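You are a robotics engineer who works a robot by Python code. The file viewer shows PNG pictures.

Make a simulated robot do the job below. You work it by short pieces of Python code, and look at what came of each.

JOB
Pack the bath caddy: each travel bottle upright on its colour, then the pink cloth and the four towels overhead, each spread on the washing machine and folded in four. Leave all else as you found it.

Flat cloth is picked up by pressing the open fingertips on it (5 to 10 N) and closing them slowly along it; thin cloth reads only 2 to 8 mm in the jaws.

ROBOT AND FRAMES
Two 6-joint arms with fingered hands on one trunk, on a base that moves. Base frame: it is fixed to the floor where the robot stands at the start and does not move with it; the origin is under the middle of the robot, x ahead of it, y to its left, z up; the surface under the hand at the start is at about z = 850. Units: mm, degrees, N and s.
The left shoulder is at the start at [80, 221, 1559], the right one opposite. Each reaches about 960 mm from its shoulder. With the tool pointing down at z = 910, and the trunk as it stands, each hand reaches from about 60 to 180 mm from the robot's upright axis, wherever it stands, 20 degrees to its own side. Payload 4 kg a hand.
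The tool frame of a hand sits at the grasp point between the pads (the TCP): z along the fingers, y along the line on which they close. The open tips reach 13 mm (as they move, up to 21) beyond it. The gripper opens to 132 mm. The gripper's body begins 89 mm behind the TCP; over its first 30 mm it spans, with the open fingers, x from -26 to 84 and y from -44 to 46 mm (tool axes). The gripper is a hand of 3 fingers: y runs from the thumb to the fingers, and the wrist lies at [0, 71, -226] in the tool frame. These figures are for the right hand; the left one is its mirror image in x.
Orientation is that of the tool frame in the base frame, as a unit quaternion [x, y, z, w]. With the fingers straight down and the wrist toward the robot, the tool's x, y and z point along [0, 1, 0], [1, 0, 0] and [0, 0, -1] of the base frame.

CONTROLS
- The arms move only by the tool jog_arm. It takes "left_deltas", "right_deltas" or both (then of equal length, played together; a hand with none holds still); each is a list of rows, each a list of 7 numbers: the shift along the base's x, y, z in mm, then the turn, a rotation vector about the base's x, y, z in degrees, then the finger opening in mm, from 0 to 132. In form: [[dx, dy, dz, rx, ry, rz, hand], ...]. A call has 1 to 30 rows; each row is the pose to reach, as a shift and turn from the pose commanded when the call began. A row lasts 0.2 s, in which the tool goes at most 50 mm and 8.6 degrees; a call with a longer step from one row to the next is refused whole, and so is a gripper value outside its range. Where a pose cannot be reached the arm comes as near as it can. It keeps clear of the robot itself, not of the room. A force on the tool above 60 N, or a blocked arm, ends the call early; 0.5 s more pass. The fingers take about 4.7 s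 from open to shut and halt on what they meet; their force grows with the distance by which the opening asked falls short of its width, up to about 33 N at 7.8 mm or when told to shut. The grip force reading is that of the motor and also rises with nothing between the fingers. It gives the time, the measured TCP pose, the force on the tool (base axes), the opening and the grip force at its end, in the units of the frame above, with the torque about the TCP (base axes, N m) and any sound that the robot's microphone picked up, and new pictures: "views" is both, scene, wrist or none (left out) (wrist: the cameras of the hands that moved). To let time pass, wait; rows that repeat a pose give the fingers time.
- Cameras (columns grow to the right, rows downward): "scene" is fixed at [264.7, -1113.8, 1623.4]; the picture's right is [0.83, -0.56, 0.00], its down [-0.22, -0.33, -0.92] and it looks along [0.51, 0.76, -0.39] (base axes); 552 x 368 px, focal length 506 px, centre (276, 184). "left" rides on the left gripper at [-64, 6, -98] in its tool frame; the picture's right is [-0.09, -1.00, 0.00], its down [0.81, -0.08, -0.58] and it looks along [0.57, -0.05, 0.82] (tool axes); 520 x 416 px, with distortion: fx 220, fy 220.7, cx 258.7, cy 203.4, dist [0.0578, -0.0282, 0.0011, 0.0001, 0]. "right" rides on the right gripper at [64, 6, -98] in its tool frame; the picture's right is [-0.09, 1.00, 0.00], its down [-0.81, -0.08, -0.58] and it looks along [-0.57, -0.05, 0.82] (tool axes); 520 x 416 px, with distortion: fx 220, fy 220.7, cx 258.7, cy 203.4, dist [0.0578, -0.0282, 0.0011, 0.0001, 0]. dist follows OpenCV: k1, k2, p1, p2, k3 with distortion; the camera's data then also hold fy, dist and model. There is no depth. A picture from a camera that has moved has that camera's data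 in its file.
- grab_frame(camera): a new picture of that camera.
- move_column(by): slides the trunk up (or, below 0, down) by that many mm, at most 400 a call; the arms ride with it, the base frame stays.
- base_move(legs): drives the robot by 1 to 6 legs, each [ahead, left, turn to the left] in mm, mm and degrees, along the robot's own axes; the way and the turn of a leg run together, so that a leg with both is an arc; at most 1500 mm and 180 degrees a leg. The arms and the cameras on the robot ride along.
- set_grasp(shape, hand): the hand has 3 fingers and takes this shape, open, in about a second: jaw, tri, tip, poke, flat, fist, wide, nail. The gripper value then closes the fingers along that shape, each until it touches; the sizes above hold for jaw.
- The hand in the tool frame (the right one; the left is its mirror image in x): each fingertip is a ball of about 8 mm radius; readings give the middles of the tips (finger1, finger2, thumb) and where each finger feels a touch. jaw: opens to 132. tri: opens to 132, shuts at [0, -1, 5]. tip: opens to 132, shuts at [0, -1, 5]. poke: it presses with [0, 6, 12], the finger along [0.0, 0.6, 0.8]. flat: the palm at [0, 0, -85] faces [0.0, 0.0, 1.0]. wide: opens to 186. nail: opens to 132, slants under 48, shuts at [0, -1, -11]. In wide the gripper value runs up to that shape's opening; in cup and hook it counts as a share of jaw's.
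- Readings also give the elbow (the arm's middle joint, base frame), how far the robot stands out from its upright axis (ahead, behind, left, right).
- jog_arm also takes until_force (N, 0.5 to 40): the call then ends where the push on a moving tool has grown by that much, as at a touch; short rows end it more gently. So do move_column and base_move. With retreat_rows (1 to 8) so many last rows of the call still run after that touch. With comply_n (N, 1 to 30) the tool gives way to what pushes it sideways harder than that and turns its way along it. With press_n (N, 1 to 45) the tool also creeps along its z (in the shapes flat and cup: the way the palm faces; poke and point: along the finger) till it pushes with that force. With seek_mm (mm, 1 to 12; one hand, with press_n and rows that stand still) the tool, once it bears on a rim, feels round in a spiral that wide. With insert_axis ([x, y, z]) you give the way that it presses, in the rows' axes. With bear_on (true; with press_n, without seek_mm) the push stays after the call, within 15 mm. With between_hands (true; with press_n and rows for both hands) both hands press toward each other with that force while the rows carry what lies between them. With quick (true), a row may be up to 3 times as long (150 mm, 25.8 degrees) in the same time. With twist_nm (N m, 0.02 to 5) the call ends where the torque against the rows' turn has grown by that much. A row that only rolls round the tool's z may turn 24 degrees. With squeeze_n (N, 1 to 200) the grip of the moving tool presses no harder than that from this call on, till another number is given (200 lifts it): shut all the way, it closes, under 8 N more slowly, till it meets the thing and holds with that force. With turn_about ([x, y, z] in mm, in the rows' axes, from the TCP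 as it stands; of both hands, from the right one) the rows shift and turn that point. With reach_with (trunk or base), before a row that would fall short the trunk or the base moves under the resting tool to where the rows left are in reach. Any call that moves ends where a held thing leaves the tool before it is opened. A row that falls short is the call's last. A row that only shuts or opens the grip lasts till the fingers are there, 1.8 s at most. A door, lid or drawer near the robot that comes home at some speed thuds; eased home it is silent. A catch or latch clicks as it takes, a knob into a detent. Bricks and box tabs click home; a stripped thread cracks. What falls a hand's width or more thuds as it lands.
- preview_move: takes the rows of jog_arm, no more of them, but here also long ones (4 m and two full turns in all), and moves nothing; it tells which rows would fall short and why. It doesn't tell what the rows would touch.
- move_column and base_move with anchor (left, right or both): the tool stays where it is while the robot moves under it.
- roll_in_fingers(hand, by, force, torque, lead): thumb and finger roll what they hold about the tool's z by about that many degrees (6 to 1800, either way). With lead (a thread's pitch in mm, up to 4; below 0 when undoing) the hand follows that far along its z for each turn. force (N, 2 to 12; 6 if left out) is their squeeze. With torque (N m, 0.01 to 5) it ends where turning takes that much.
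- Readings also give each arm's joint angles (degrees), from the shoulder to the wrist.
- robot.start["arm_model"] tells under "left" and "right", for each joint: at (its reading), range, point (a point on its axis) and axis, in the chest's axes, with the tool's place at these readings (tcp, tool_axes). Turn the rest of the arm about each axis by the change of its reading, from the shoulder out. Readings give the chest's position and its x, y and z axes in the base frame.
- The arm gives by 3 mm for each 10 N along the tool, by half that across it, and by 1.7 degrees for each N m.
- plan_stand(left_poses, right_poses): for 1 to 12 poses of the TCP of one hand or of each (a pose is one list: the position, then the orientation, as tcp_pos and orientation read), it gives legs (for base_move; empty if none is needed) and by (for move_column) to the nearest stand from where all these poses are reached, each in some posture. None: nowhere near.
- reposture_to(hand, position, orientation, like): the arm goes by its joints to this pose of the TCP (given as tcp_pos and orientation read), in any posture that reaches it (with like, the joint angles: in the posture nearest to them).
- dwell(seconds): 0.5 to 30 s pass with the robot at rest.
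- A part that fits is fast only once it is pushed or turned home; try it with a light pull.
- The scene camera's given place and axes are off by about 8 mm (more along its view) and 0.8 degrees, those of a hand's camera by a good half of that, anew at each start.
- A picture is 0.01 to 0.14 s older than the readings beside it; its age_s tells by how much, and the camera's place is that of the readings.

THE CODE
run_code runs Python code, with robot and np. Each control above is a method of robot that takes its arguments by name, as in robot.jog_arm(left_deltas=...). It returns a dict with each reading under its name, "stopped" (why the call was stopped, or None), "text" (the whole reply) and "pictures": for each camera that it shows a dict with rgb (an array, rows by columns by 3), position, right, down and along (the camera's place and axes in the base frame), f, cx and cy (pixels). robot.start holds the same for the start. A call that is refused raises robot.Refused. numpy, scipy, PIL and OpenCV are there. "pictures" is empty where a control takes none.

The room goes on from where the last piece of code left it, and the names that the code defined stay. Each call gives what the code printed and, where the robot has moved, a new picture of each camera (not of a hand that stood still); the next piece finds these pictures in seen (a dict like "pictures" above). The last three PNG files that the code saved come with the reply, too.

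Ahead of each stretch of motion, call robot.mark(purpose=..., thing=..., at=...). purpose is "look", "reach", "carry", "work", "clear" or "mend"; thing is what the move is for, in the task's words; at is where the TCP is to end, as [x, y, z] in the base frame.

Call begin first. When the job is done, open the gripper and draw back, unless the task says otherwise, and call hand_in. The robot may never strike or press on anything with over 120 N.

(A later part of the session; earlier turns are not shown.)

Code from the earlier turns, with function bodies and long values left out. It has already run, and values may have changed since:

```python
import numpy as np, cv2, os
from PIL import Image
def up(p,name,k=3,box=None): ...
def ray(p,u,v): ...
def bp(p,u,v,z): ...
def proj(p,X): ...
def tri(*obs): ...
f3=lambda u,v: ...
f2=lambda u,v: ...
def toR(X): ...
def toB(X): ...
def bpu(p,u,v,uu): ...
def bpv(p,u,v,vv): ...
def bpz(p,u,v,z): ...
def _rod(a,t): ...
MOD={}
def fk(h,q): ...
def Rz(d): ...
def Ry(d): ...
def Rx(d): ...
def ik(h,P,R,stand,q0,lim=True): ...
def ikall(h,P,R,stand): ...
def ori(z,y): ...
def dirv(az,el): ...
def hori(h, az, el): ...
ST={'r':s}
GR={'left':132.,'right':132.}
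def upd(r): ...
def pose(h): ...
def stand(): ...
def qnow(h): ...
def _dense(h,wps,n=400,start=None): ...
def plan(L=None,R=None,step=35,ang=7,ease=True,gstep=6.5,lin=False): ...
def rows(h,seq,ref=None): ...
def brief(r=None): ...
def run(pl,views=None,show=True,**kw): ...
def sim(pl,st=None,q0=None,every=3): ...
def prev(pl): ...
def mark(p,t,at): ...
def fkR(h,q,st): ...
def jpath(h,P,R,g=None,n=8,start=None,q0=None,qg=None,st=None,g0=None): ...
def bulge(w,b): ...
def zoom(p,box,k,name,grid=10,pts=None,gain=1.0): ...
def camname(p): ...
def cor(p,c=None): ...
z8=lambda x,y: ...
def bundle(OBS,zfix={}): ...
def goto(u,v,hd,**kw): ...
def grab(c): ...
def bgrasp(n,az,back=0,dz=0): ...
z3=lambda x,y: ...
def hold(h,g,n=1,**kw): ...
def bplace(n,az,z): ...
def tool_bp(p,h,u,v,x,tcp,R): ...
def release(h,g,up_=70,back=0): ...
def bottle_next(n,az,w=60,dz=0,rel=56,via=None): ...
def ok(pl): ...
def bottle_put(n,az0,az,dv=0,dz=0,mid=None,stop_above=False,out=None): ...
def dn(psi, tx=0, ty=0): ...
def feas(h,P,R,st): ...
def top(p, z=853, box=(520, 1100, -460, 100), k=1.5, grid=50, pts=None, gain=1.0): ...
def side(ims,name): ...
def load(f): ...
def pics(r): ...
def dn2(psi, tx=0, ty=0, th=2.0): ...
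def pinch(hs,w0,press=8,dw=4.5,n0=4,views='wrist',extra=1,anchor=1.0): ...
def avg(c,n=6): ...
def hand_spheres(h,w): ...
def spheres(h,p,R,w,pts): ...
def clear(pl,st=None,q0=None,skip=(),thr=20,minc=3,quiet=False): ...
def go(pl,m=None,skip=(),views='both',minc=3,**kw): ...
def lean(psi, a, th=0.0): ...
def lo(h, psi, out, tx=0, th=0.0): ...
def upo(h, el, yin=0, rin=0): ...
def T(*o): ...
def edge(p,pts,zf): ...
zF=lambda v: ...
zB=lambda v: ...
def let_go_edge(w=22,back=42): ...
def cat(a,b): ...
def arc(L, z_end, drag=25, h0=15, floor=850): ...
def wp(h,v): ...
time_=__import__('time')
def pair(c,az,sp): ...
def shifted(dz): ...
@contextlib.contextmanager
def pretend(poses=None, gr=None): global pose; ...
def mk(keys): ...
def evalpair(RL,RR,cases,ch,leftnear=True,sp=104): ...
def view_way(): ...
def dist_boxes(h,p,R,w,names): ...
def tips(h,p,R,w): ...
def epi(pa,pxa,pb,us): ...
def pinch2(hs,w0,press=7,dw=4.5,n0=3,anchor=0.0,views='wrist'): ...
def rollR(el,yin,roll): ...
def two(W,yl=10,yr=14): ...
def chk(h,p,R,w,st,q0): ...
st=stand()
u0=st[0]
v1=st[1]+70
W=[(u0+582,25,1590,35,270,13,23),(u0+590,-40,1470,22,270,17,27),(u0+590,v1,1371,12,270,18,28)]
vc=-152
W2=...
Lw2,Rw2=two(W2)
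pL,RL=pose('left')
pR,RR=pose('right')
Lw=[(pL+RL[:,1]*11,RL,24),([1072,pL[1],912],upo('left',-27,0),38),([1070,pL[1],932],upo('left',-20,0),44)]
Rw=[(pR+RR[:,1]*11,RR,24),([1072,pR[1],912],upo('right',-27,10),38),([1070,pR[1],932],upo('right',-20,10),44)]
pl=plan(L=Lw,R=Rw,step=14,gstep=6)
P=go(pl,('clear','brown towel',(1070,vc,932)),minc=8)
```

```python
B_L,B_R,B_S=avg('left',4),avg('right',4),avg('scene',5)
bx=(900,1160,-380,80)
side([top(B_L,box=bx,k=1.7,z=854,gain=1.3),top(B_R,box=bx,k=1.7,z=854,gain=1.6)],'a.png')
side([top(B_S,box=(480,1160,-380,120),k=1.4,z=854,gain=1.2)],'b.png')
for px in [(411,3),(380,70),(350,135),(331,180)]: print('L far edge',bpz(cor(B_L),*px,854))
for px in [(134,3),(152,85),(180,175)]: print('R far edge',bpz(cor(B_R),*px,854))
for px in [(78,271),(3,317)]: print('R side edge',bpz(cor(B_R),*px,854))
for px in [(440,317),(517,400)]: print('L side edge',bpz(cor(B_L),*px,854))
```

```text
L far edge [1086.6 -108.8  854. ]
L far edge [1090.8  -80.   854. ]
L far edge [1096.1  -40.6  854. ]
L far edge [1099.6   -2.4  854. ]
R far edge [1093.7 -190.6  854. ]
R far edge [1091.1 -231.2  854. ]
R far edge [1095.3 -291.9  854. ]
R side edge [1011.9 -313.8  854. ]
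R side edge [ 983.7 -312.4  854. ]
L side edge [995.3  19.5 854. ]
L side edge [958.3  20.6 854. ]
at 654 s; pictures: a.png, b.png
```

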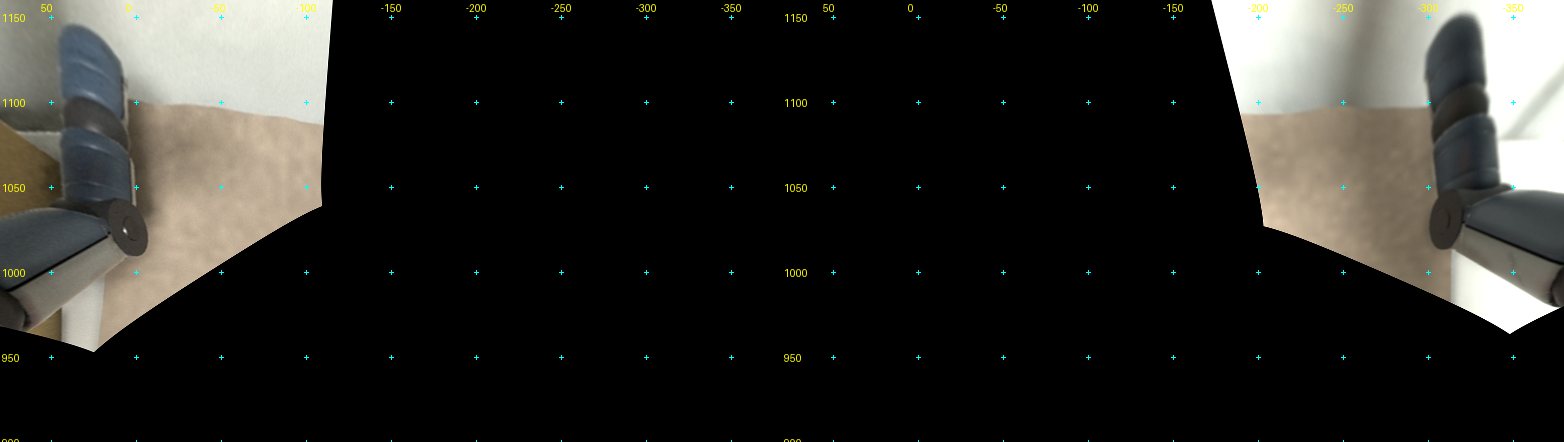

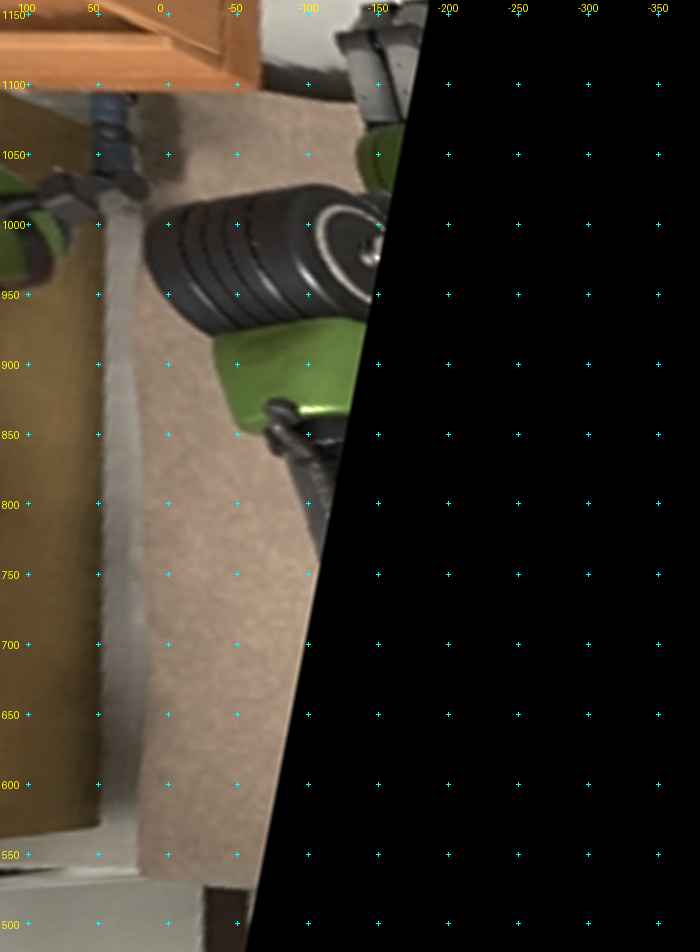

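```python
st=stand();print(st)
for ch in (1480,1510,1540,1570):
    s2=(st[0],st[1],st[2],ch);print('chest',ch)
    for nm,u,z,el in (('pre',750,900,-92),('pinch',750,864,-92),('l1',760,950,-75),('l2',800,1080,-50),('top',890,1200,-32),('m',700,1090,-35),('m2',600,980,-45),('end',548,874,-60)):
        o=[]
        for h,v in (('left',-20),('right',-273)):
            q,e,c=chk(h,(u,v,z),upo(h,el,0),0,s2,[0,30,70,0,-90,0]);o.append((int(q[2]),int(q[4]),round(e,1),c))
        print('  ',nm,o)
```

```text
(np.float64(167.25519092526395), np.float64(-221.14925075286487), np.float64(-0.3999999999999986), 1290.3)
chest 1480
   pre [(25, -115, 28.1, {}), (30, -115, 6.4, {})]
   pinch [(34, -115, 5.7, {'wm': 1}), (12, -103, 1.9, {'wm': 1})]
   l1 [(75, -115, 52.0, {}), (66, -115, 33.0, {})]
   l2 [(105, -115, 31.8, {}), (98, -115, 23.3, {})]
   top [(104, -115, 0.0, {}), (97, -113, 0.0, {})]
   m [(130, -111, 0.0, {}), (123, -112, 0.0, {})]
   m2 [(128, -103, 0.0, {}), (121, -106, 0.0, {})]
   end [(114, -104, 0.0, {'wm': 8}), (108, -104, 0.0, {'wm': 8})]
chest 1510
   pre [(33, -115, 9.8, {}), (17, -107, 0.0, {})]
   pinch [(22, -107, 0.0, {'wm': 1}), (12, -100, 15.3, {'wm': 1})]
   l1 [(71, -115, 29.9, {}), (65, -115, 10.8, {})]
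   l2 [(102, -115, 14.0, {}), (95, -115, 5.3, {})]
   top [(103, -111, 0.0, {}), (96, -109, 0.0, {})]
   m [(127, -106, 0.0, {}), (120, -107, 0.0, {})]
   m2 [(124, -98, 0.0, {}), (117, -101, 0.0, {})]
   end [(109, -99, 0.0, {'wm': 8}), (103, -99, 0.0, {'wm': 8})]
chest 1540
   pre [(27, -110, 0.0, {}), (12, -100, 12.5, {})]
   pinch [(12, -98, 12.3, {'wm': 1}), (12, -96, 29.5, {'wm': 1})]
   l1 [(69, -115, 7.2, {}), (61, -113, 0.0, {})]
   l2 [(99, -114, 0.0, {}), (92, -112, 0.0, {})]
   top [(101, -107, 0.0, {}), (94, -105, 0.0, {})]
   m [(123, -100, 0.0, {}), (116, -102, 0.0, {})]
   m2 [(119, -93, 0.0, {}), (112, -96, 0.0, {})]
   end [(104, -94, 0.0, {'wm': 8}), (97, -94, 0.0, {'wm': 8})]
chest 1570
   pre [(12, -99, 9.3, {}), (12, -97, 26.6, {})]
   pinch [(12, -95, 27.6, {'wm': 1}), (12, -93, 44.5, {'wm': 1})]
   l1 [(64, -112, 0.0, {}), (54, -107, 0.0, {})]
   l2 [(96, -110, 0.0, {}), (89, -108, 0.0, {})]
   top [(99, -102, 0.0, {}), (92, -101, 0.0, {})]
   m [(120, -95, 0.0, {}), (113, -97, 0.0, {})]
   m2 [(114, -88, 0.0, {}), (108, -91, 0.0, {})]
   end [(98, -89, 0.0, {'wm': 8}), (91, -89, 0.0, {'wm': 8})]
at 654 s; pictures: none, as the robot has not moved
```

```python
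for bu in (167,182,195):
  for ch in (1490,1505,1520,1535):
    s2=(bu,-146,0,ch);o=[]
    for z,el in ((900,-88),(872,-92),(860,-92),(900,-82),(950,-70)):
        q,e,c=chk('right',(749,-273,z),upo('right',el,0),0,s2,[0,30,60,0,-90,0]);o.append((int(q[2]),int(q[4]),round(e,1)))
    print(bu,ch,o)
print()
for ch in (1290,1411,1500):
  for psi in (150,160,170,180,-150,-160,-170):
    s2=(167,-146,0,ch);best=None
    for q0 in ([0,30,80,0,-50,160],[0,30,80,0,-50,-160],[0,30,80,60,-50,120],[0,30,80,-60,-50,-120]):
        q,e,c=chk('right',(749,-273,864),dn2(psi,0,0,th=2.2),0,s2,q0)
        if best is None or e<best[1]-.1: best=(q.round(),round(e,1))
    print(ch,psi,best)
```

```text
167 1490 [(39, -115, 21.4), (33, -114, 0.0), (26, -110, 0.0), (55, -115, 19.9), (81, -115, 27.4)]
167 1505 [(41, -115, 10.6), (23, -109, 0.0), (12, -101, 2.5), (56, -115, 8.0), (80, -115, 16.9)]
167 1520 [(43, -115, 0.0), (12, -101, 3.9), (12, -100, 9.6), (54, -115, 0.0), (78, -115, 6.1)]
167 1535 [(37, -111, 0.0), (12, -99, 11.0), (12, -98, 16.9), (50, -111, 0.0), (76, -114, 0.0)]
182 1490 [(41, -115, 31.4), (36, -115, 7.8), (37, -115, 0.0), (59, -115, 27.6), (85, -115, 31.5)]
182 1505 [(43, -115, 20.3), (36, -114, 0.0), (30, -110, 0.0), (59, -115, 15.7), (83, -115, 21.1)]
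182 1520 [(45, -115, 8.7), (28, -109, 0.0), (12, -100, 0.1), (58, -115, 3.6), (81, -115, 10.5)]
182 1535 [(45, -115, 0.0), (12, -100, 1.6), (12, -98, 7.5), (56, -113, 0.0), (80, -115, 0.0)]
195 1490 [(43, -115, 39.8), (37, -115, 16.3), (39, -115, 7.5), (63, -115, 33.7), (88, -115, 34.5)]
195 1505 [(45, -115, 28.3), (39, -115, 5.3), (38, -114, 0.0), (62, -115, 21.7), (86, -115, 24.2)]
195 1520 [(47, -115, 16.4), (37, -113, 0.0), (31, -109, 0.0), (61, -115, 9.6), (84, -115, 13.8)]
195 1535 [(48, -115, 4.4), (29, -108, 0.0), (17, -101, 0.0), (60, -115, 0.0), (82, -115, 3.1)]

1290 150 (array([ -16.,   18.,  103.,  -26.,  -93., -142.]), 0.0)
1290 160 (array([ -15.,   17.,  105.,  -20.,  -89., -151.]), 0.0)
1290 170 (array([ -13.,   16.,  106.,  -14.,  -87., -160.]), 0.0)
1290 180 (array([ -12.,   16.,  106.,   -7.,  -85., -170.]), 0.0)
1290 -150 (array([ -8.,  16., 106.,  13., -87., 161.]), 0.0)
1290 -160 (array([ -9.,  16., 106.,   7., -85., 171.]), 0.0)
1290 -170 (array([ -13.,   16.,  106.,   -4.,  -84., -173.]), 29.8)
1411 150 (array([ -16.,   13.,   89.,  -27.,  -76., -134.]), 0.0)
1411 160 (array([ -15.,   12.,   91.,  -21.,  -72., -144.]), 0.0)
1411 170 (array([ -13.,   11.,   92.,  -15.,  -68., -155.]), 0.0)
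1411 180 (array([ -12.,   11.,   92.,   -8.,  -66., -167.]), 0.0)
1411 -150 (array([ -8.,  11.,  92.,  14., -68., 157.]), 0.0)
1411 -160 (array([ -9.,  11.,  92.,   7., -66., 169.]), 0.0)
1411 -170 (array([ -13.,   10.,   92.,   -5.,  -65., -173.]), 22.7)
1500 150 (array([ -16.,   13.,   74.,  -30.,  -62., -126.]), 0.0)
1500 160 (array([ -15.,   12.,   75.,  -24.,  -58., -138.]), 0.0)
1500 170 (array([ -13.,   11.,   77.,  -17.,  -54., -151.]), 0.0)
1500 180 (array([ -12.,   11.,   77.,   -9.,  -52., -165.]), 0.0)
1500 -150 (array([ -8.,  11.,  77.,  17., -54., 152.]), 0.0)
1500 -160 (array([ -9.,  11.,  77.,   8., -51., 166.]), 0.0)
1500 -170 (array([ -13.,   11.,   77.,   -5.,  -50., -173.]), 17.3)
at 654 s; pictures: none, as the robot has not moved
```

```python
for ch in (1411,1500,1580):
  for ty in (-20,-10,0,10,20):
    o=[]
    for psi in (-165,-172,-180):
        s2=(170,-146,0,ch)
        q,e,c=chk('right',(749,-273,864),Rx(ty)@dn2(psi,0,0,th=2.2),0,s2,[0,30,80,0,-50,160]);o.append((int(q[3]),int(q[4]),int(q[5]),round(e,1)))
    print(ch,ty,o)
print(MOD['right']['rg'])
```

```text
1411 -20 [(-14, -69, 172, 26.0), (-13, -69, 172, 56.9), (-13, -68, 172, 92.1)]
1411 -10 [(-5, -67, 172, 16.7), (-3, -67, 172, 47.7), (-2, -66, 172, 82.9)]
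1411 0 [(4, -65, 172, 6.3), (5, -65, 172, 37.1), (7, -63, 172, 72.0)]
1411 10 [(15, -64, 171, 0.0), (15, -63, 172, 24.9), (17, -61, 172, 59.4)]
1411 20 [(28, -62, 167, 0.0), (25, -62, 172, 11.5), (27, -60, 172, 45.4)]
1500 -20 [(-12, -55, 172, 39.6), (-10, -54, 172, 69.2), (-8, -53, 172, 102.8)]
1500 -10 [(-3, -52, 172, 21.3), (-2, -51, 172, 50.7), (0, -50, 172, 84.0)]
1500 0 [(4, -50, 172, 1.8), (6, -50, 172, 30.9), (9, -48, 172, 63.8)]
1500 10 [(18, -49, 166, 0.0), (15, -49, 172, 10.2), (17, -47, 172, 42.7)]
1500 20 [(33, -49, 158, 0.0), (26, -48, 168, 0.0), (26, -47, 172, 20.9)]
1580 -20 [(-10, -40, 172, 50.9), (-8, -39, 172, 78.3), (-5, -37, 172, 109.4)]
1580 -10 [(-3, -37, 172, 24.8), (0, -36, 172, 51.9), (2, -34, 172, 82.5)]
1580 0 [(5, -35, 171, 0.0), (7, -34, 172, 24.4), (10, -33, 172, 54.5)]
1580 10 [(24, -35, 158, 0.0), (16, -34, 171, 0.0), (18, -32, 172, 26.1)]
1580 20 [(43, -37, 144, 0.0), (36, -35, 156, 0.0), (26, -33, 171, 0.0)]
[[-107.  107.]
 [ -66.  124.]
 [   2.  147.]
 [-164.  164.]
 [-115.  115.]
 [-172.  172.]]
at 654 s; pictures: none, as the robot has not moved
```

```python
print(np.round(dn2(0,0,0,th=2.2),3),np.round(upo('left',-87.8,0),3))
for bu,bv in ((167,-221),(167,-146),(178,-146)):
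  for ch in (1480,1495,1510,1525,1540):
    s2=(bu,bv,0,ch);o=[]
    for h,v in (('left',-20),('right',-273)):
      for z,el in ((900,-84),(872,-87.8),(860,-87.8)):
        q,e,c=chk(h,(749,v,z),upo(h,el,0),0,s2,[0,30,60,0,-90,0]);o.append((int(q[2]),int(q[4]),round(e,1)))
    print(bu,bv,ch,o)
```

```text
[[ 0.  1.  0.]
 [ 1.  0.  0.]
 [ 0.  0. -1.]] [[ 0.  1.  0.]
 [ 1.  0.  0.]
 [ 0.  0. -1.]]
167 -221 1480 [(50, -115, 36.1), (42, -115, 14.9), (44, -115, 5.7), (48, -115, 14.4), (39, -113, 0.0), (34, -110, 0.0)]
167 -221 1495 [(51, -115, 24.3), (44, -115, 3.4), (42, -114, 0.0), (49, -115, 3.1), (32, -109, 0.0), (25, -105, 0.0)]
167 -221 1510 [(52, -115, 12.4), (41, -113, 0.0), (36, -110, 0.0), (47, -113, 0.0), (23, -103, 0.0), (12, -96, 2.9)]
167 -221 1525 [(52, -115, 0.3), (34, -109, 0.0), (28, -104, 0.0), (42, -110, 0.0), (12, -96, 4.3), (12, -94, 10.0)]
167 -221 1540 [(48, -112, 0.0), (25, -103, 0.0), (12, -95, 1.8), (36, -106, 0.0), (12, -94, 11.5), (12, -93, 17.4)]
167 -146 1480 [(49, -115, 29.4), (42, -115, 8.3), (43, -115, 0.0), (49, -115, 29.5), (42, -115, 8.5), (43, -115, 0.0)]
167 -146 1495 [(50, -115, 17.7), (42, -115, 0.0), (38, -111, 0.0), (50, -115, 17.9), (42, -115, 0.0), (38, -111, 0.0)]
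167 -146 1510 [(51, -115, 5.9), (37, -111, 0.0), (31, -107, 0.0), (51, -115, 6.1), (37, -111, 0.0), (31, -107, 0.0)]
167 -146 1525 [(50, -114, 0.0), (29, -106, 0.0), (18, -99, 0.0), (50, -114, 0.0), (29, -106, 0.0), (18, -99, 0.0)]
167 -146 1540 [(45, -111, 0.0), (12, -96, 0.6), (12, -94, 6.6), (45, -111, 0.0), (12, -96, 0.5), (12, -94, 6.5)]
178 -146 1480 [(52, -115, 35.9), (44, -115, 15.3), (45, -115, 6.1), (52, -115, 36.1), (44, -115, 15.5), (45, -115, 6.3)]
178 -146 1495 [(53, -115, 24.1), (45, -115, 3.8), (43, -114, 0.0), (53, -115, 24.2), (45, -115, 3.9), (44, -114, 0.0)]
178 -146 1510 [(53, -115, 12.1), (42, -113, 0.0), (38, -110, 0.0), (53, -115, 12.3), (43, -113, 0.0), (38, -110, 0.0)]
178 -146 1525 [(54, -115, 0.0), (37, -109, 0.0), (30, -105, 0.0), (54, -115, 0.2), (37, -109, 0.0), (31, -105, 0.0)]
178 -146 1540 [(49, -112, 0.0), (28, -104, 0.0), (15, -96, 0.0), (50, -112, 0.0), (29, -104, 0.0), (16, -96, 0.0)]
at 654 s; pictures: none, as the robot has not moved
```

```python
Lw=[([990,-18,945],upo('left',-27,0),48),([880,-20,948],upo('left',-38,0),54)]
Rw=[([990,-282,945],upo('right',-27,7),48),([880,-274,948],upo('right',-38,3),54)]
pl=plan(L=Lw,R=Rw,step=32)
P=go(pl,('reach','brown towel',(749,-146,872)),minc=12,views=None)
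if P is not None and not ST['r']['stopped']:
    r=upd(robot.move_column(by=1522-stand()[3],anchor='both'));brief(r)
    if not r['stopped']: r=goto(180,-146,0,anchor='both')
```

```text
left 7 rows ikerr 0.0 qmin [  -2.   26.   62.   -1. -114.    1.] qmax [ -1.  42. 100.  -0. -76.   2.] maxdq 10.0
right 7 rows ikerr 0.0 qmin [ -18.   30.   56.   -1. -112.    3.] qmax [-11.  45.  94.   2. -72.  15.] maxdq 10.0
arm-arm 80 row 6
{} GOOD
t 655.5 stopped None stand [ 167.3 -221.1   -0.4 1290.2]
  left [880.4 -19.6 948.1] z [0.79, 0.0, -0.61] y [0.61, -0.0, 0.79] w 53.2 gf 0.0 F [-0.5 -0.  -2.2] q [  -2.   26.  101.   -1. -114.    2.]
  right [ 879.8 -274.   948.8] z [0.79, 0.05, -0.61] y [0.61, 0.0, 0.79] w 53.4 gf 0.1 F [1.  2.5 0.7] q [ -18.   29.   95.   -2. -112.   15.]
   | left joints allow a turn about the tool's z of: [170.0, -170.0]
   | right joints allow a turn about the tool's z of: [150.0, -190.0]
t 659.4 stopped None stand [ 167.3 -221.1   -0.4 1522. ]
  left [880.5 -19.6 948.1] z [0.79, 0.0, -0.61] y [0.61, -0.0, 0.79] w 53.2 gf 0.1 F [-1.1  0.3 -2.6] q [ -2.  18.  73.  -1. -78.   2.]
  right [ 880.5 -274.3  947.5] z [0.79, 0.05, -0.61] y [0.61, 0.0, 0.79] w 53.4 gf 0.0 F [1.3 2.4 0.4] q [-18.  23.  66.  -2. -76.  16.]
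t 661.9 stopped None stand [ 175.7 -148.6    0.  1522. ]
  left [880.  -20.5 948.7] z [0.79, 0.01, -0.61] y [0.61, 0.0, 0.79] w 53.2 gf 0.0 F [-0.7  0.3 -2.9] q [-11.  17.  74.  -3. -79.  12.]
  right [ 879.6 -274.3  947.8] z [0.79, 0.06, -0.61] y [0.61, 0.0, 0.79] w 53.4 gf 0.0 F [1.  2.6 0.3] q [-10.  17.  74.   0. -78.   7.]
at 662 s; pictures: scene, right, left
```

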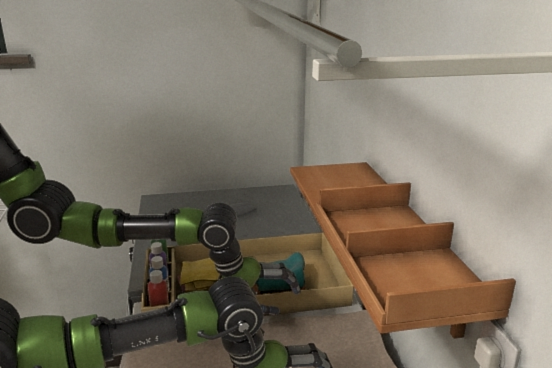

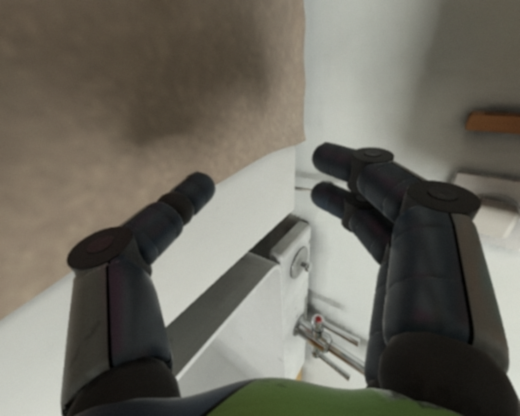

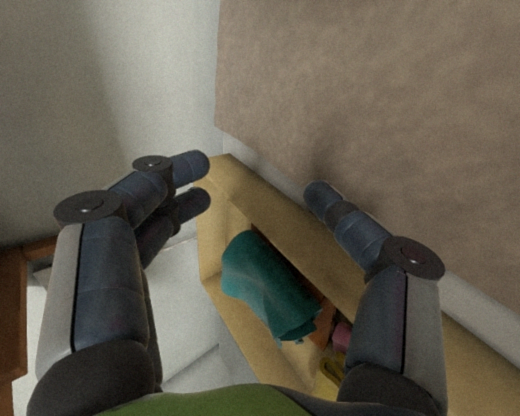

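```python
C_L,C_R,C_S=avg('left',4),avg('right',4),avg('scene',5)
bx=(720,1160,-380,80)
side([top(C_L,box=bx,k=1.6,z=854,gain=1.3),top(C_R,box=bx,k=1.6,z=854,gain=1.4)],'a.png')
print('L corner',bpz(cor(C_L),215,125,854),T((C_L,215,125),(B_L,331,185)))
print('R corner',bpz(cor(C_R),305,141,854))
```

```text
L corner [1102.7   16.3  854. ] (array([1110.7,   14.6,  845.7]), [6.0, 6.0])
R corner [1105.5 -324.7  854. ]
at 662 s; pictures: a.png
```

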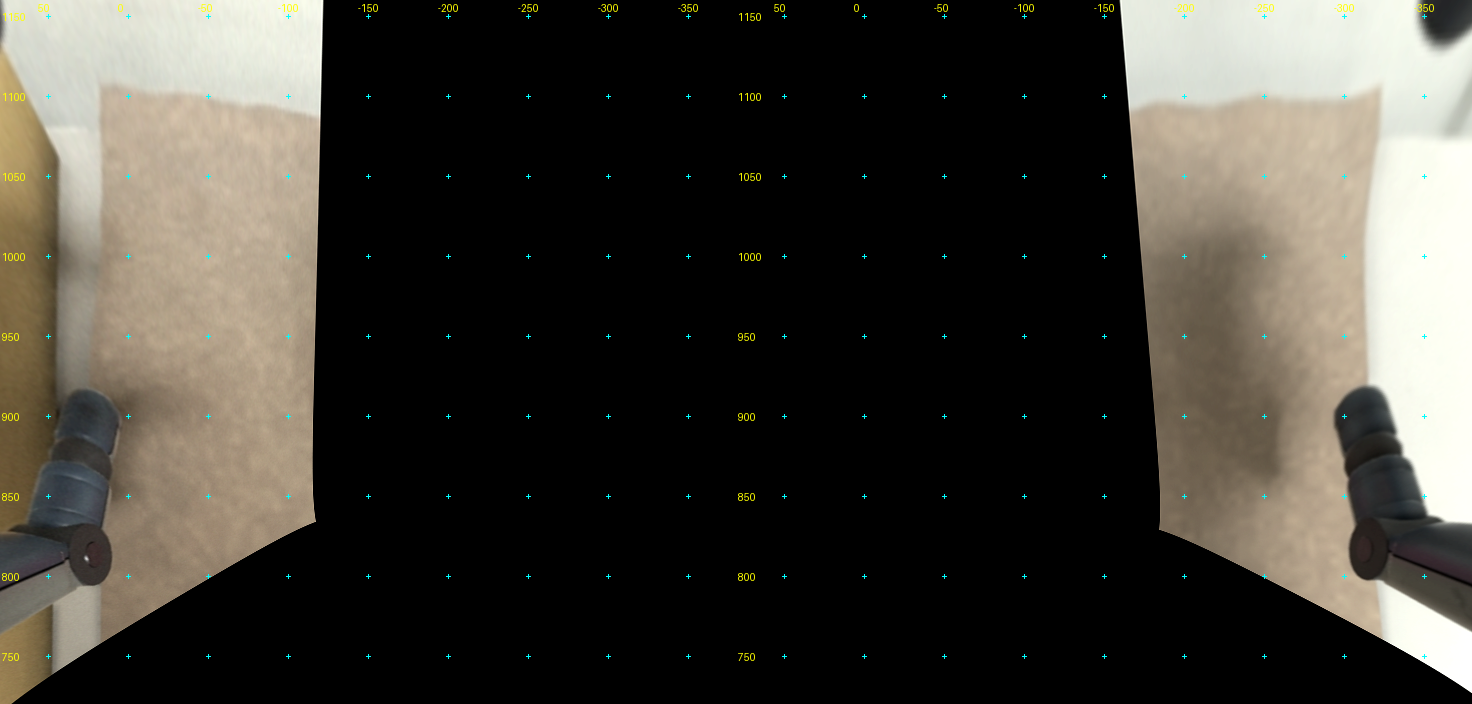

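```python
Lw=[([800,-22,925],upo('left',-62,0),54),([760,-23,895],upo('left',-82,0),54),([756,-23,872],upo('left',-87.6,0),54)]
Rw=[([800,-279,925],upo('right',-62,1),54),([758,-283,895],upo('right',-82,0),54),([754,-283,872],upo('right',-87.6,0),54)]
pl=plan(L=Lw,R=Rw,step=24)
P=go(pl,('reach','brown towel',(755,-153,872)),minc=3)
if P:
    D_L,D_R=avg('left',3),avg('right',3);bx=(500,950,-380,80)
    side([top(D_L,box=bx,k=1.6,z=854,gain=1.3),top(D_R,box=bx,k=1.6,z=854,gain=1.4)],'a.png')
```

```text
left 9 rows ikerr 0.0 qmin [ -11.   18.   33.   -2. -113.   10.] qmax [-10.  37.  74.   6. -82.  11.] maxdq 14.0
right 9 rows ikerr 0.0 qmin [ -10.   18.   35.    1. -114.    7.] qmax [ -9.  36.  74.   6. -82.  10.] maxdq 14.0
arm-arm 79 row 3
{('left', 'wm'): (9, 'row', 8, 'sph', 10), ('right', 'wm'): (9, 'row', 8, 'sph', 10)} GOOD
t 665.1 stopped None stand [ 175.8 -148.5    0.  1522. ]
  left [756.1 -21.9 871.5] z [0.04, 0.0, -1.0] y [1.0, -0.0, 0.04] w 53.4 gf 0.1 F [-0.3 -0.1  0.4] q [ -10.   35.   38.    6. -110.   10.]
  right [ 753.9 -282.8  872. ] z [0.04, -0.0, -1.0] y [1.0, 0.0, 0.04] w 53.6 gf 0.1 F [0.5 1.1 0.6] q [  -9.   34.   41.    6. -111.    9.]
   | left joints allow a turn about the tool's z of: [180.0, -160.0]
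   | right joints allow a turn about the tool's z of: [160.0, -180.0]
at 665 s; pictures: scene, right, left, a.png
```

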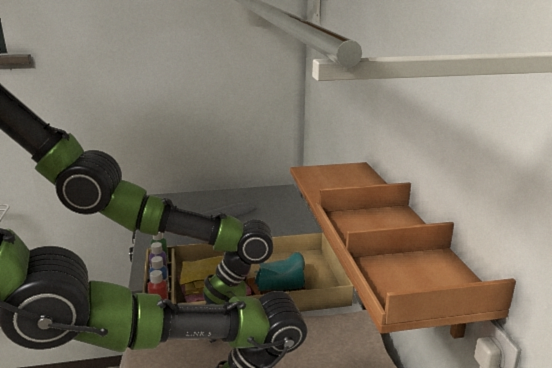

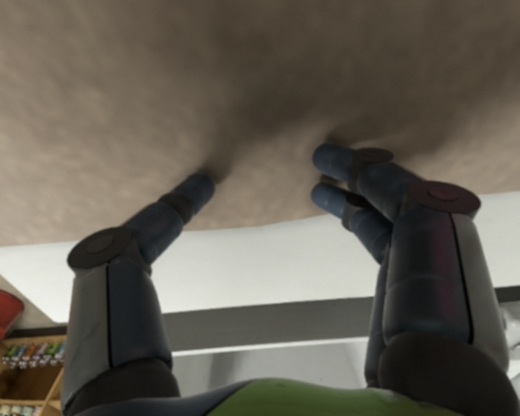

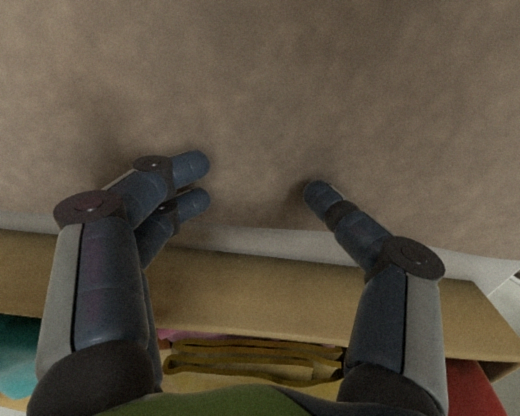

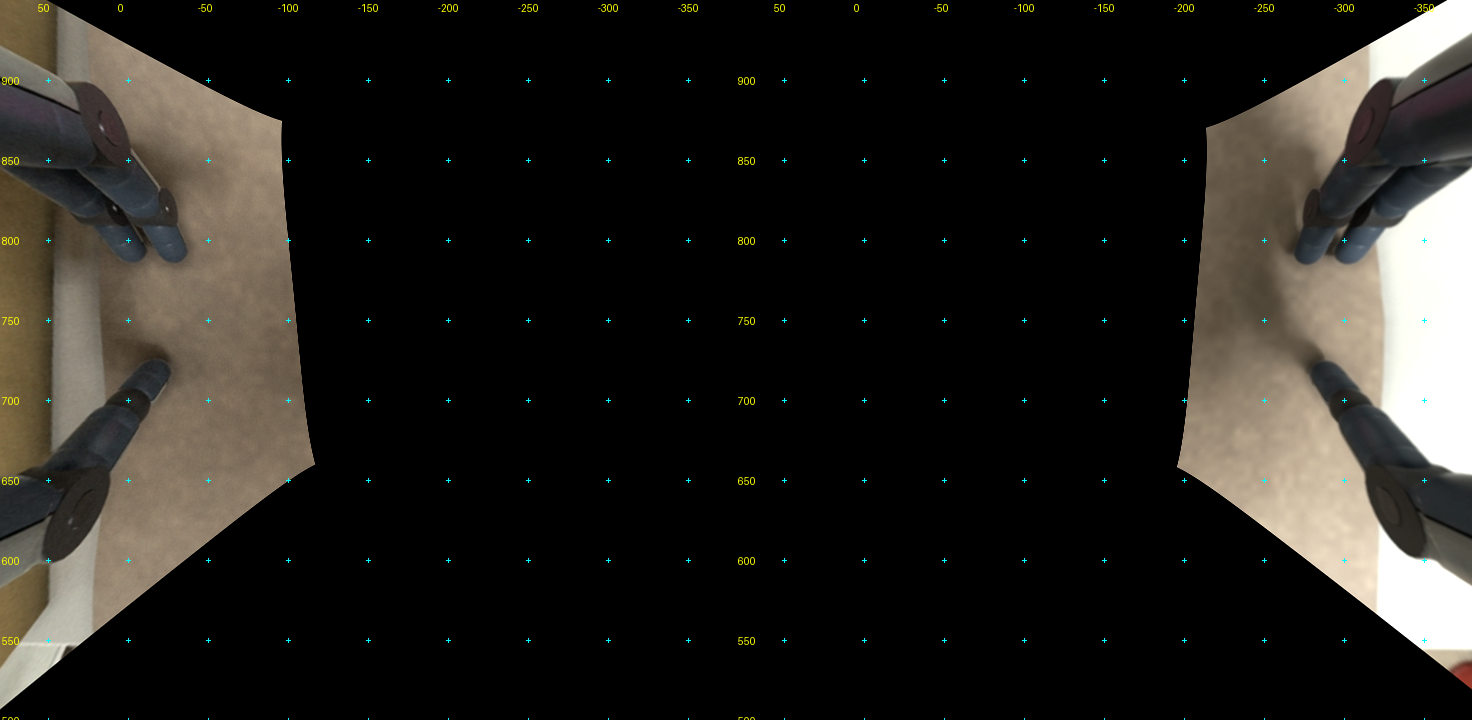

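```python
mark('work','brown towel',(755,-153,864))
r=pinch(['left','right'],54,press=8,anchor=0,n0=4);P=pics(r)
side([Image.fromarray(P['left']['rgb']).resize((780,624)),Image.fromarray(P['right']['rgb']).resize((780,624))],'b.png')
```

```text
t 672.5 stopped None stand [ 175.8 -148.6    0.  1522.1]
  left [758.8 -22.4 863.6] z [0.05, 0.0, -1.0] y [1.0, -0.0, 0.05] w 10.4 gf 33.1 F [ 0.6 -0.7  8. ] q [ -10.   37.   33.    6. -107.   10.]
  right [ 755.6 -282.7  863.3] z [0.05, -0.0, -1.0] y [1.0, 0.0, 0.05] w 11.6 gf 33.2 F [1.3 1.8 6.9] q [  -9.   35.   36.    5. -108.    9.]
   | left joints allow a turn about the tool's z of: [180.0, -160.0]
   | right joints allow a turn about the tool's z of: [160.0, -180.0]
left tips [[-12.6, 7.6, 3.1], [11.5, 7.5, 3.0], [-0.1, -7.3, 1.9]]
right tips [[12.1, 7.6, 2.5], [-11.9, 6.9, 2.2], [-0.9, -6.6, 0.2]]
at 673 s; pictures: scene, right, left, b.png
```

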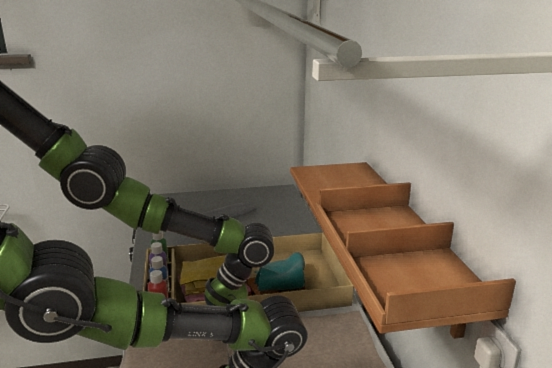

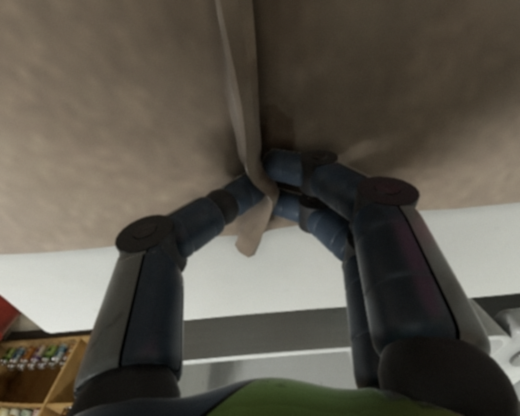

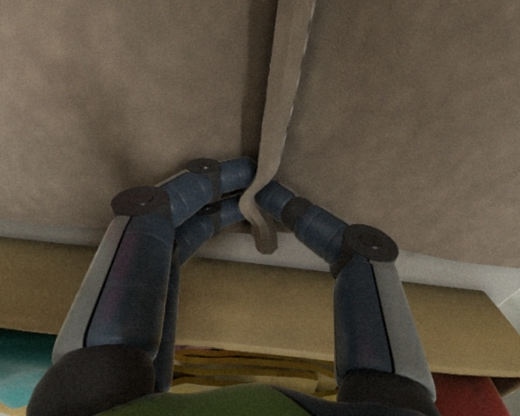

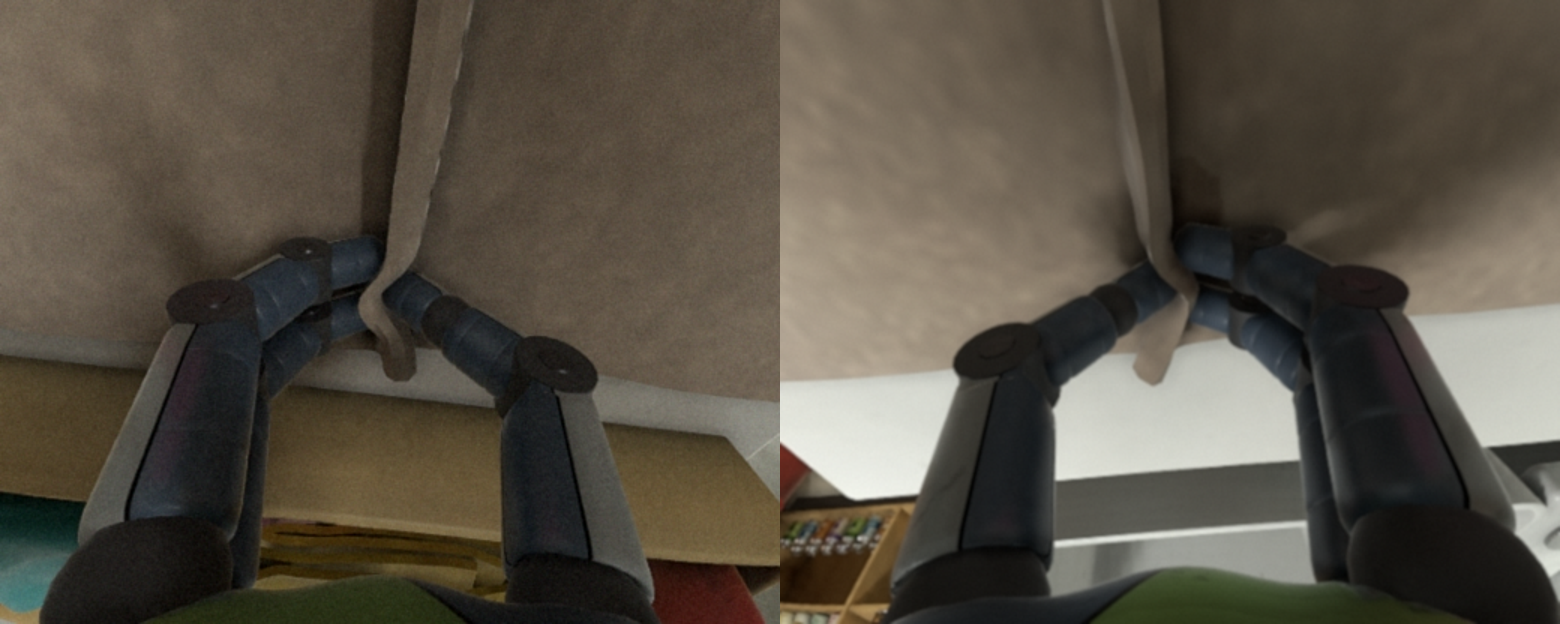

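```python
vc=-152.5
W=[(759,vc,895,-80,259,0,0),(770,vc,970,-62,258,0,0),(815,vc,1090,-43,257,0,0),(870,vc,1175,-32,257,0,0),(896,vc,1200,-29,257,0,0)]
Lw,Rw=two(W);pl=plan(L=Lw,R=Rw,step=24)
P=go(pl,('work','brown towel',(548,vc,874)),minc=3)
if P:
    time_.sleep(1.5)
    E_L,E_R,E_S=avg('left',3),avg('right',3),avg('scene',5)
    side([Image.fromarray(E_L['rgb']).resize((780,624)),Image.fromarray(E_R['rgb']).resize((780,624))],'b.png');zoom(E_S,(220,170,400,368),5,'a.png',grid=10,gain=1.3)
```

```text
left 17 rows ikerr 0.0 qmin [ -12.   14.   42.   -4. -114.   10.] qmax [ -10.   33.  105.    6. -106.   12.] maxdq 16.0
right 17 rows ikerr 0.0 qmin [ -11.   14.   44.   -4. -114.    9.] qmax [  -9.   32.  105.    5. -106.   11.] maxdq 15.0
arm-arm 77 row 12
{('left', 'wm'): (14, 'row', 0, 'sph', 10), ('right', 'wm'): (14, 'row', 0, 'sph', 10)} GOOD
t 677.0 stopped None stand [ 175.8 -148.5    0.  1522. ]
  left [ 894.5  -23.6 1196.8] z [0.87, -0.01, -0.49] y [0.49, -0.0, 0.87] w 9.5 gf 32.9 F [-0.9 -0.9 -3.5] q [ -12.   23.  104.   -4. -107.    9.]
  right [ 895.3 -281.  1196.9] z [0.87, 0.0, -0.49] y [0.49, -0.0, 0.87] w 9.9 gf 33.1 F [-0.1  2.8 -0.1] q [ -10.   23.  104.   -4. -107.    9.]
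   | left joints allow a turn about the tool's z of: [180.0, -150.0]
   | right joints allow a turn about the tool's z of: [150.0, -180.0]
at 680 s; pictures: scene, right, left, b.png, a.png
```

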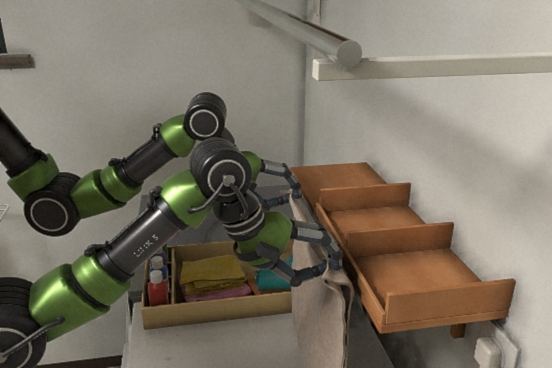

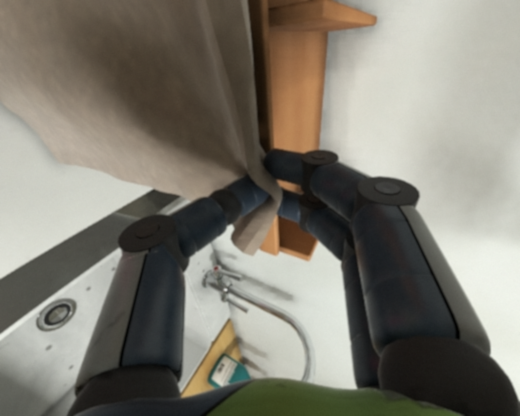

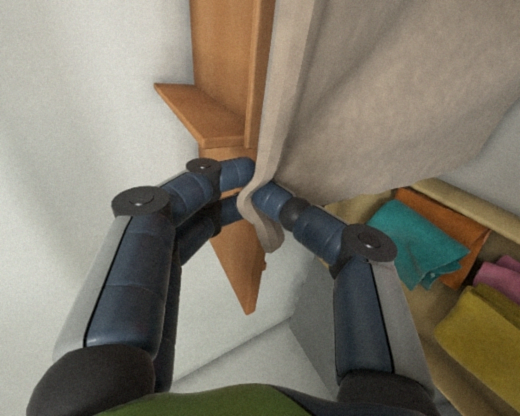

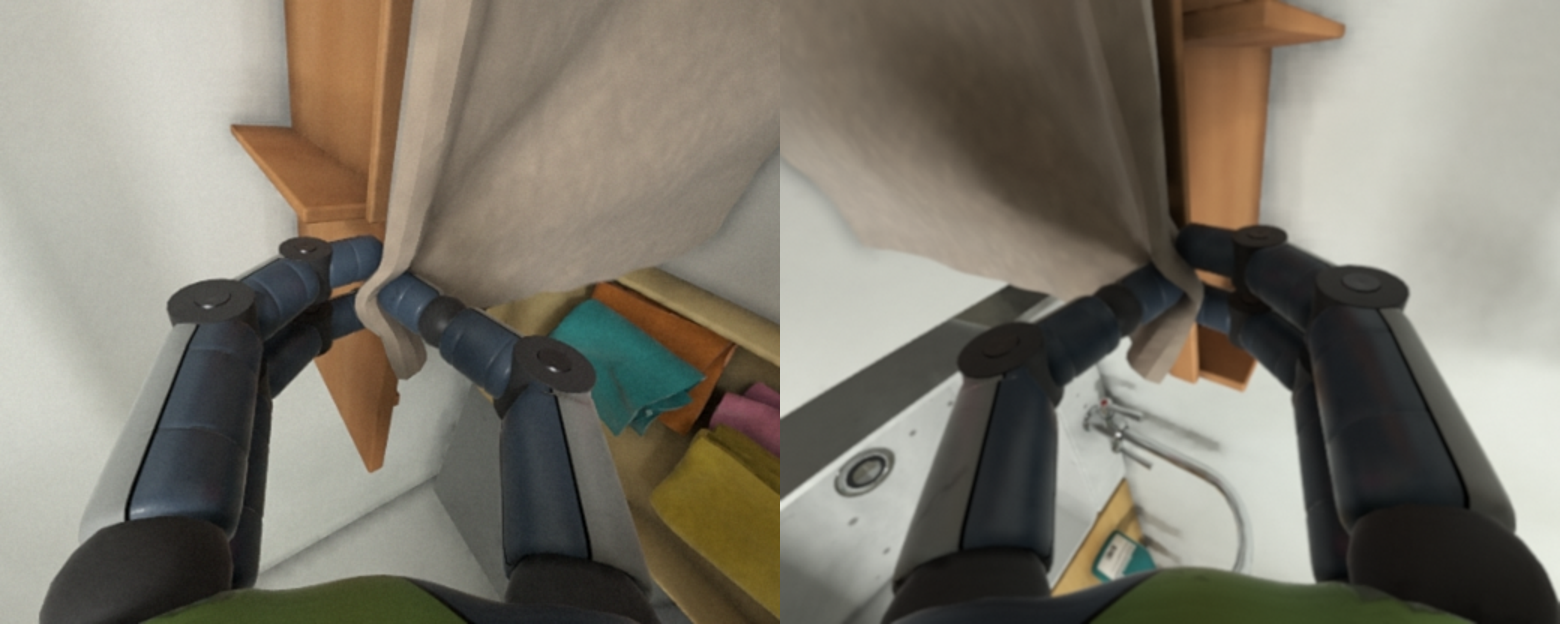

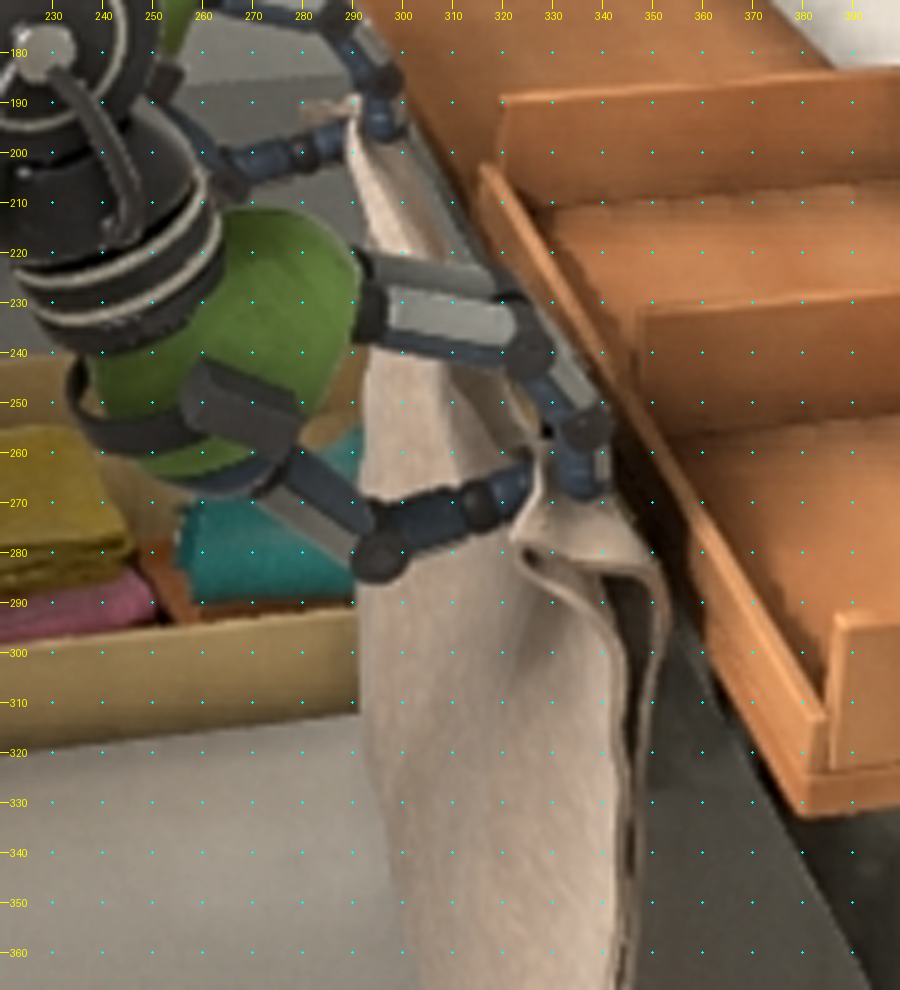

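```python
zoom(E_L,(400,40,520,220),6,'a.png',grid=10,gain=1.3);zoom(E_R,(0,40,140,220),6,'b.png',grid=10,gain=1.2);zoom(E_S,(280,280,330,368),11,'c.png',grid=5,gain=1.4)
print(epi(E_L,(477,156),E_S,[880,890,900,910,920]))
for u in (890,900,910,920): print(u,bpu(cor(E_R),57,163,u))
```

```text
[(880, [283.4, 295.5], [880.0, -22.0, 956.0]), (890, [286.8, 307.4], [890.0, -13.0, 916.0]), (900, [290.0, 318.7], [900.0, -4.0, 876.0]), (910, [293.1, 329.5], [910.0, 5.0, 836.0]), (920, [296.0, 339.9], [920.0, 14.0, 796.0])]
890 [ 890.  -299.4  955.8]
900 [ 900.  -309.1  920. ]
910 [ 910.  -318.8  884.1]
920 [ 920.  -328.5  848.3]
at 680 s; pictures: a.png, b.png, c.png
```

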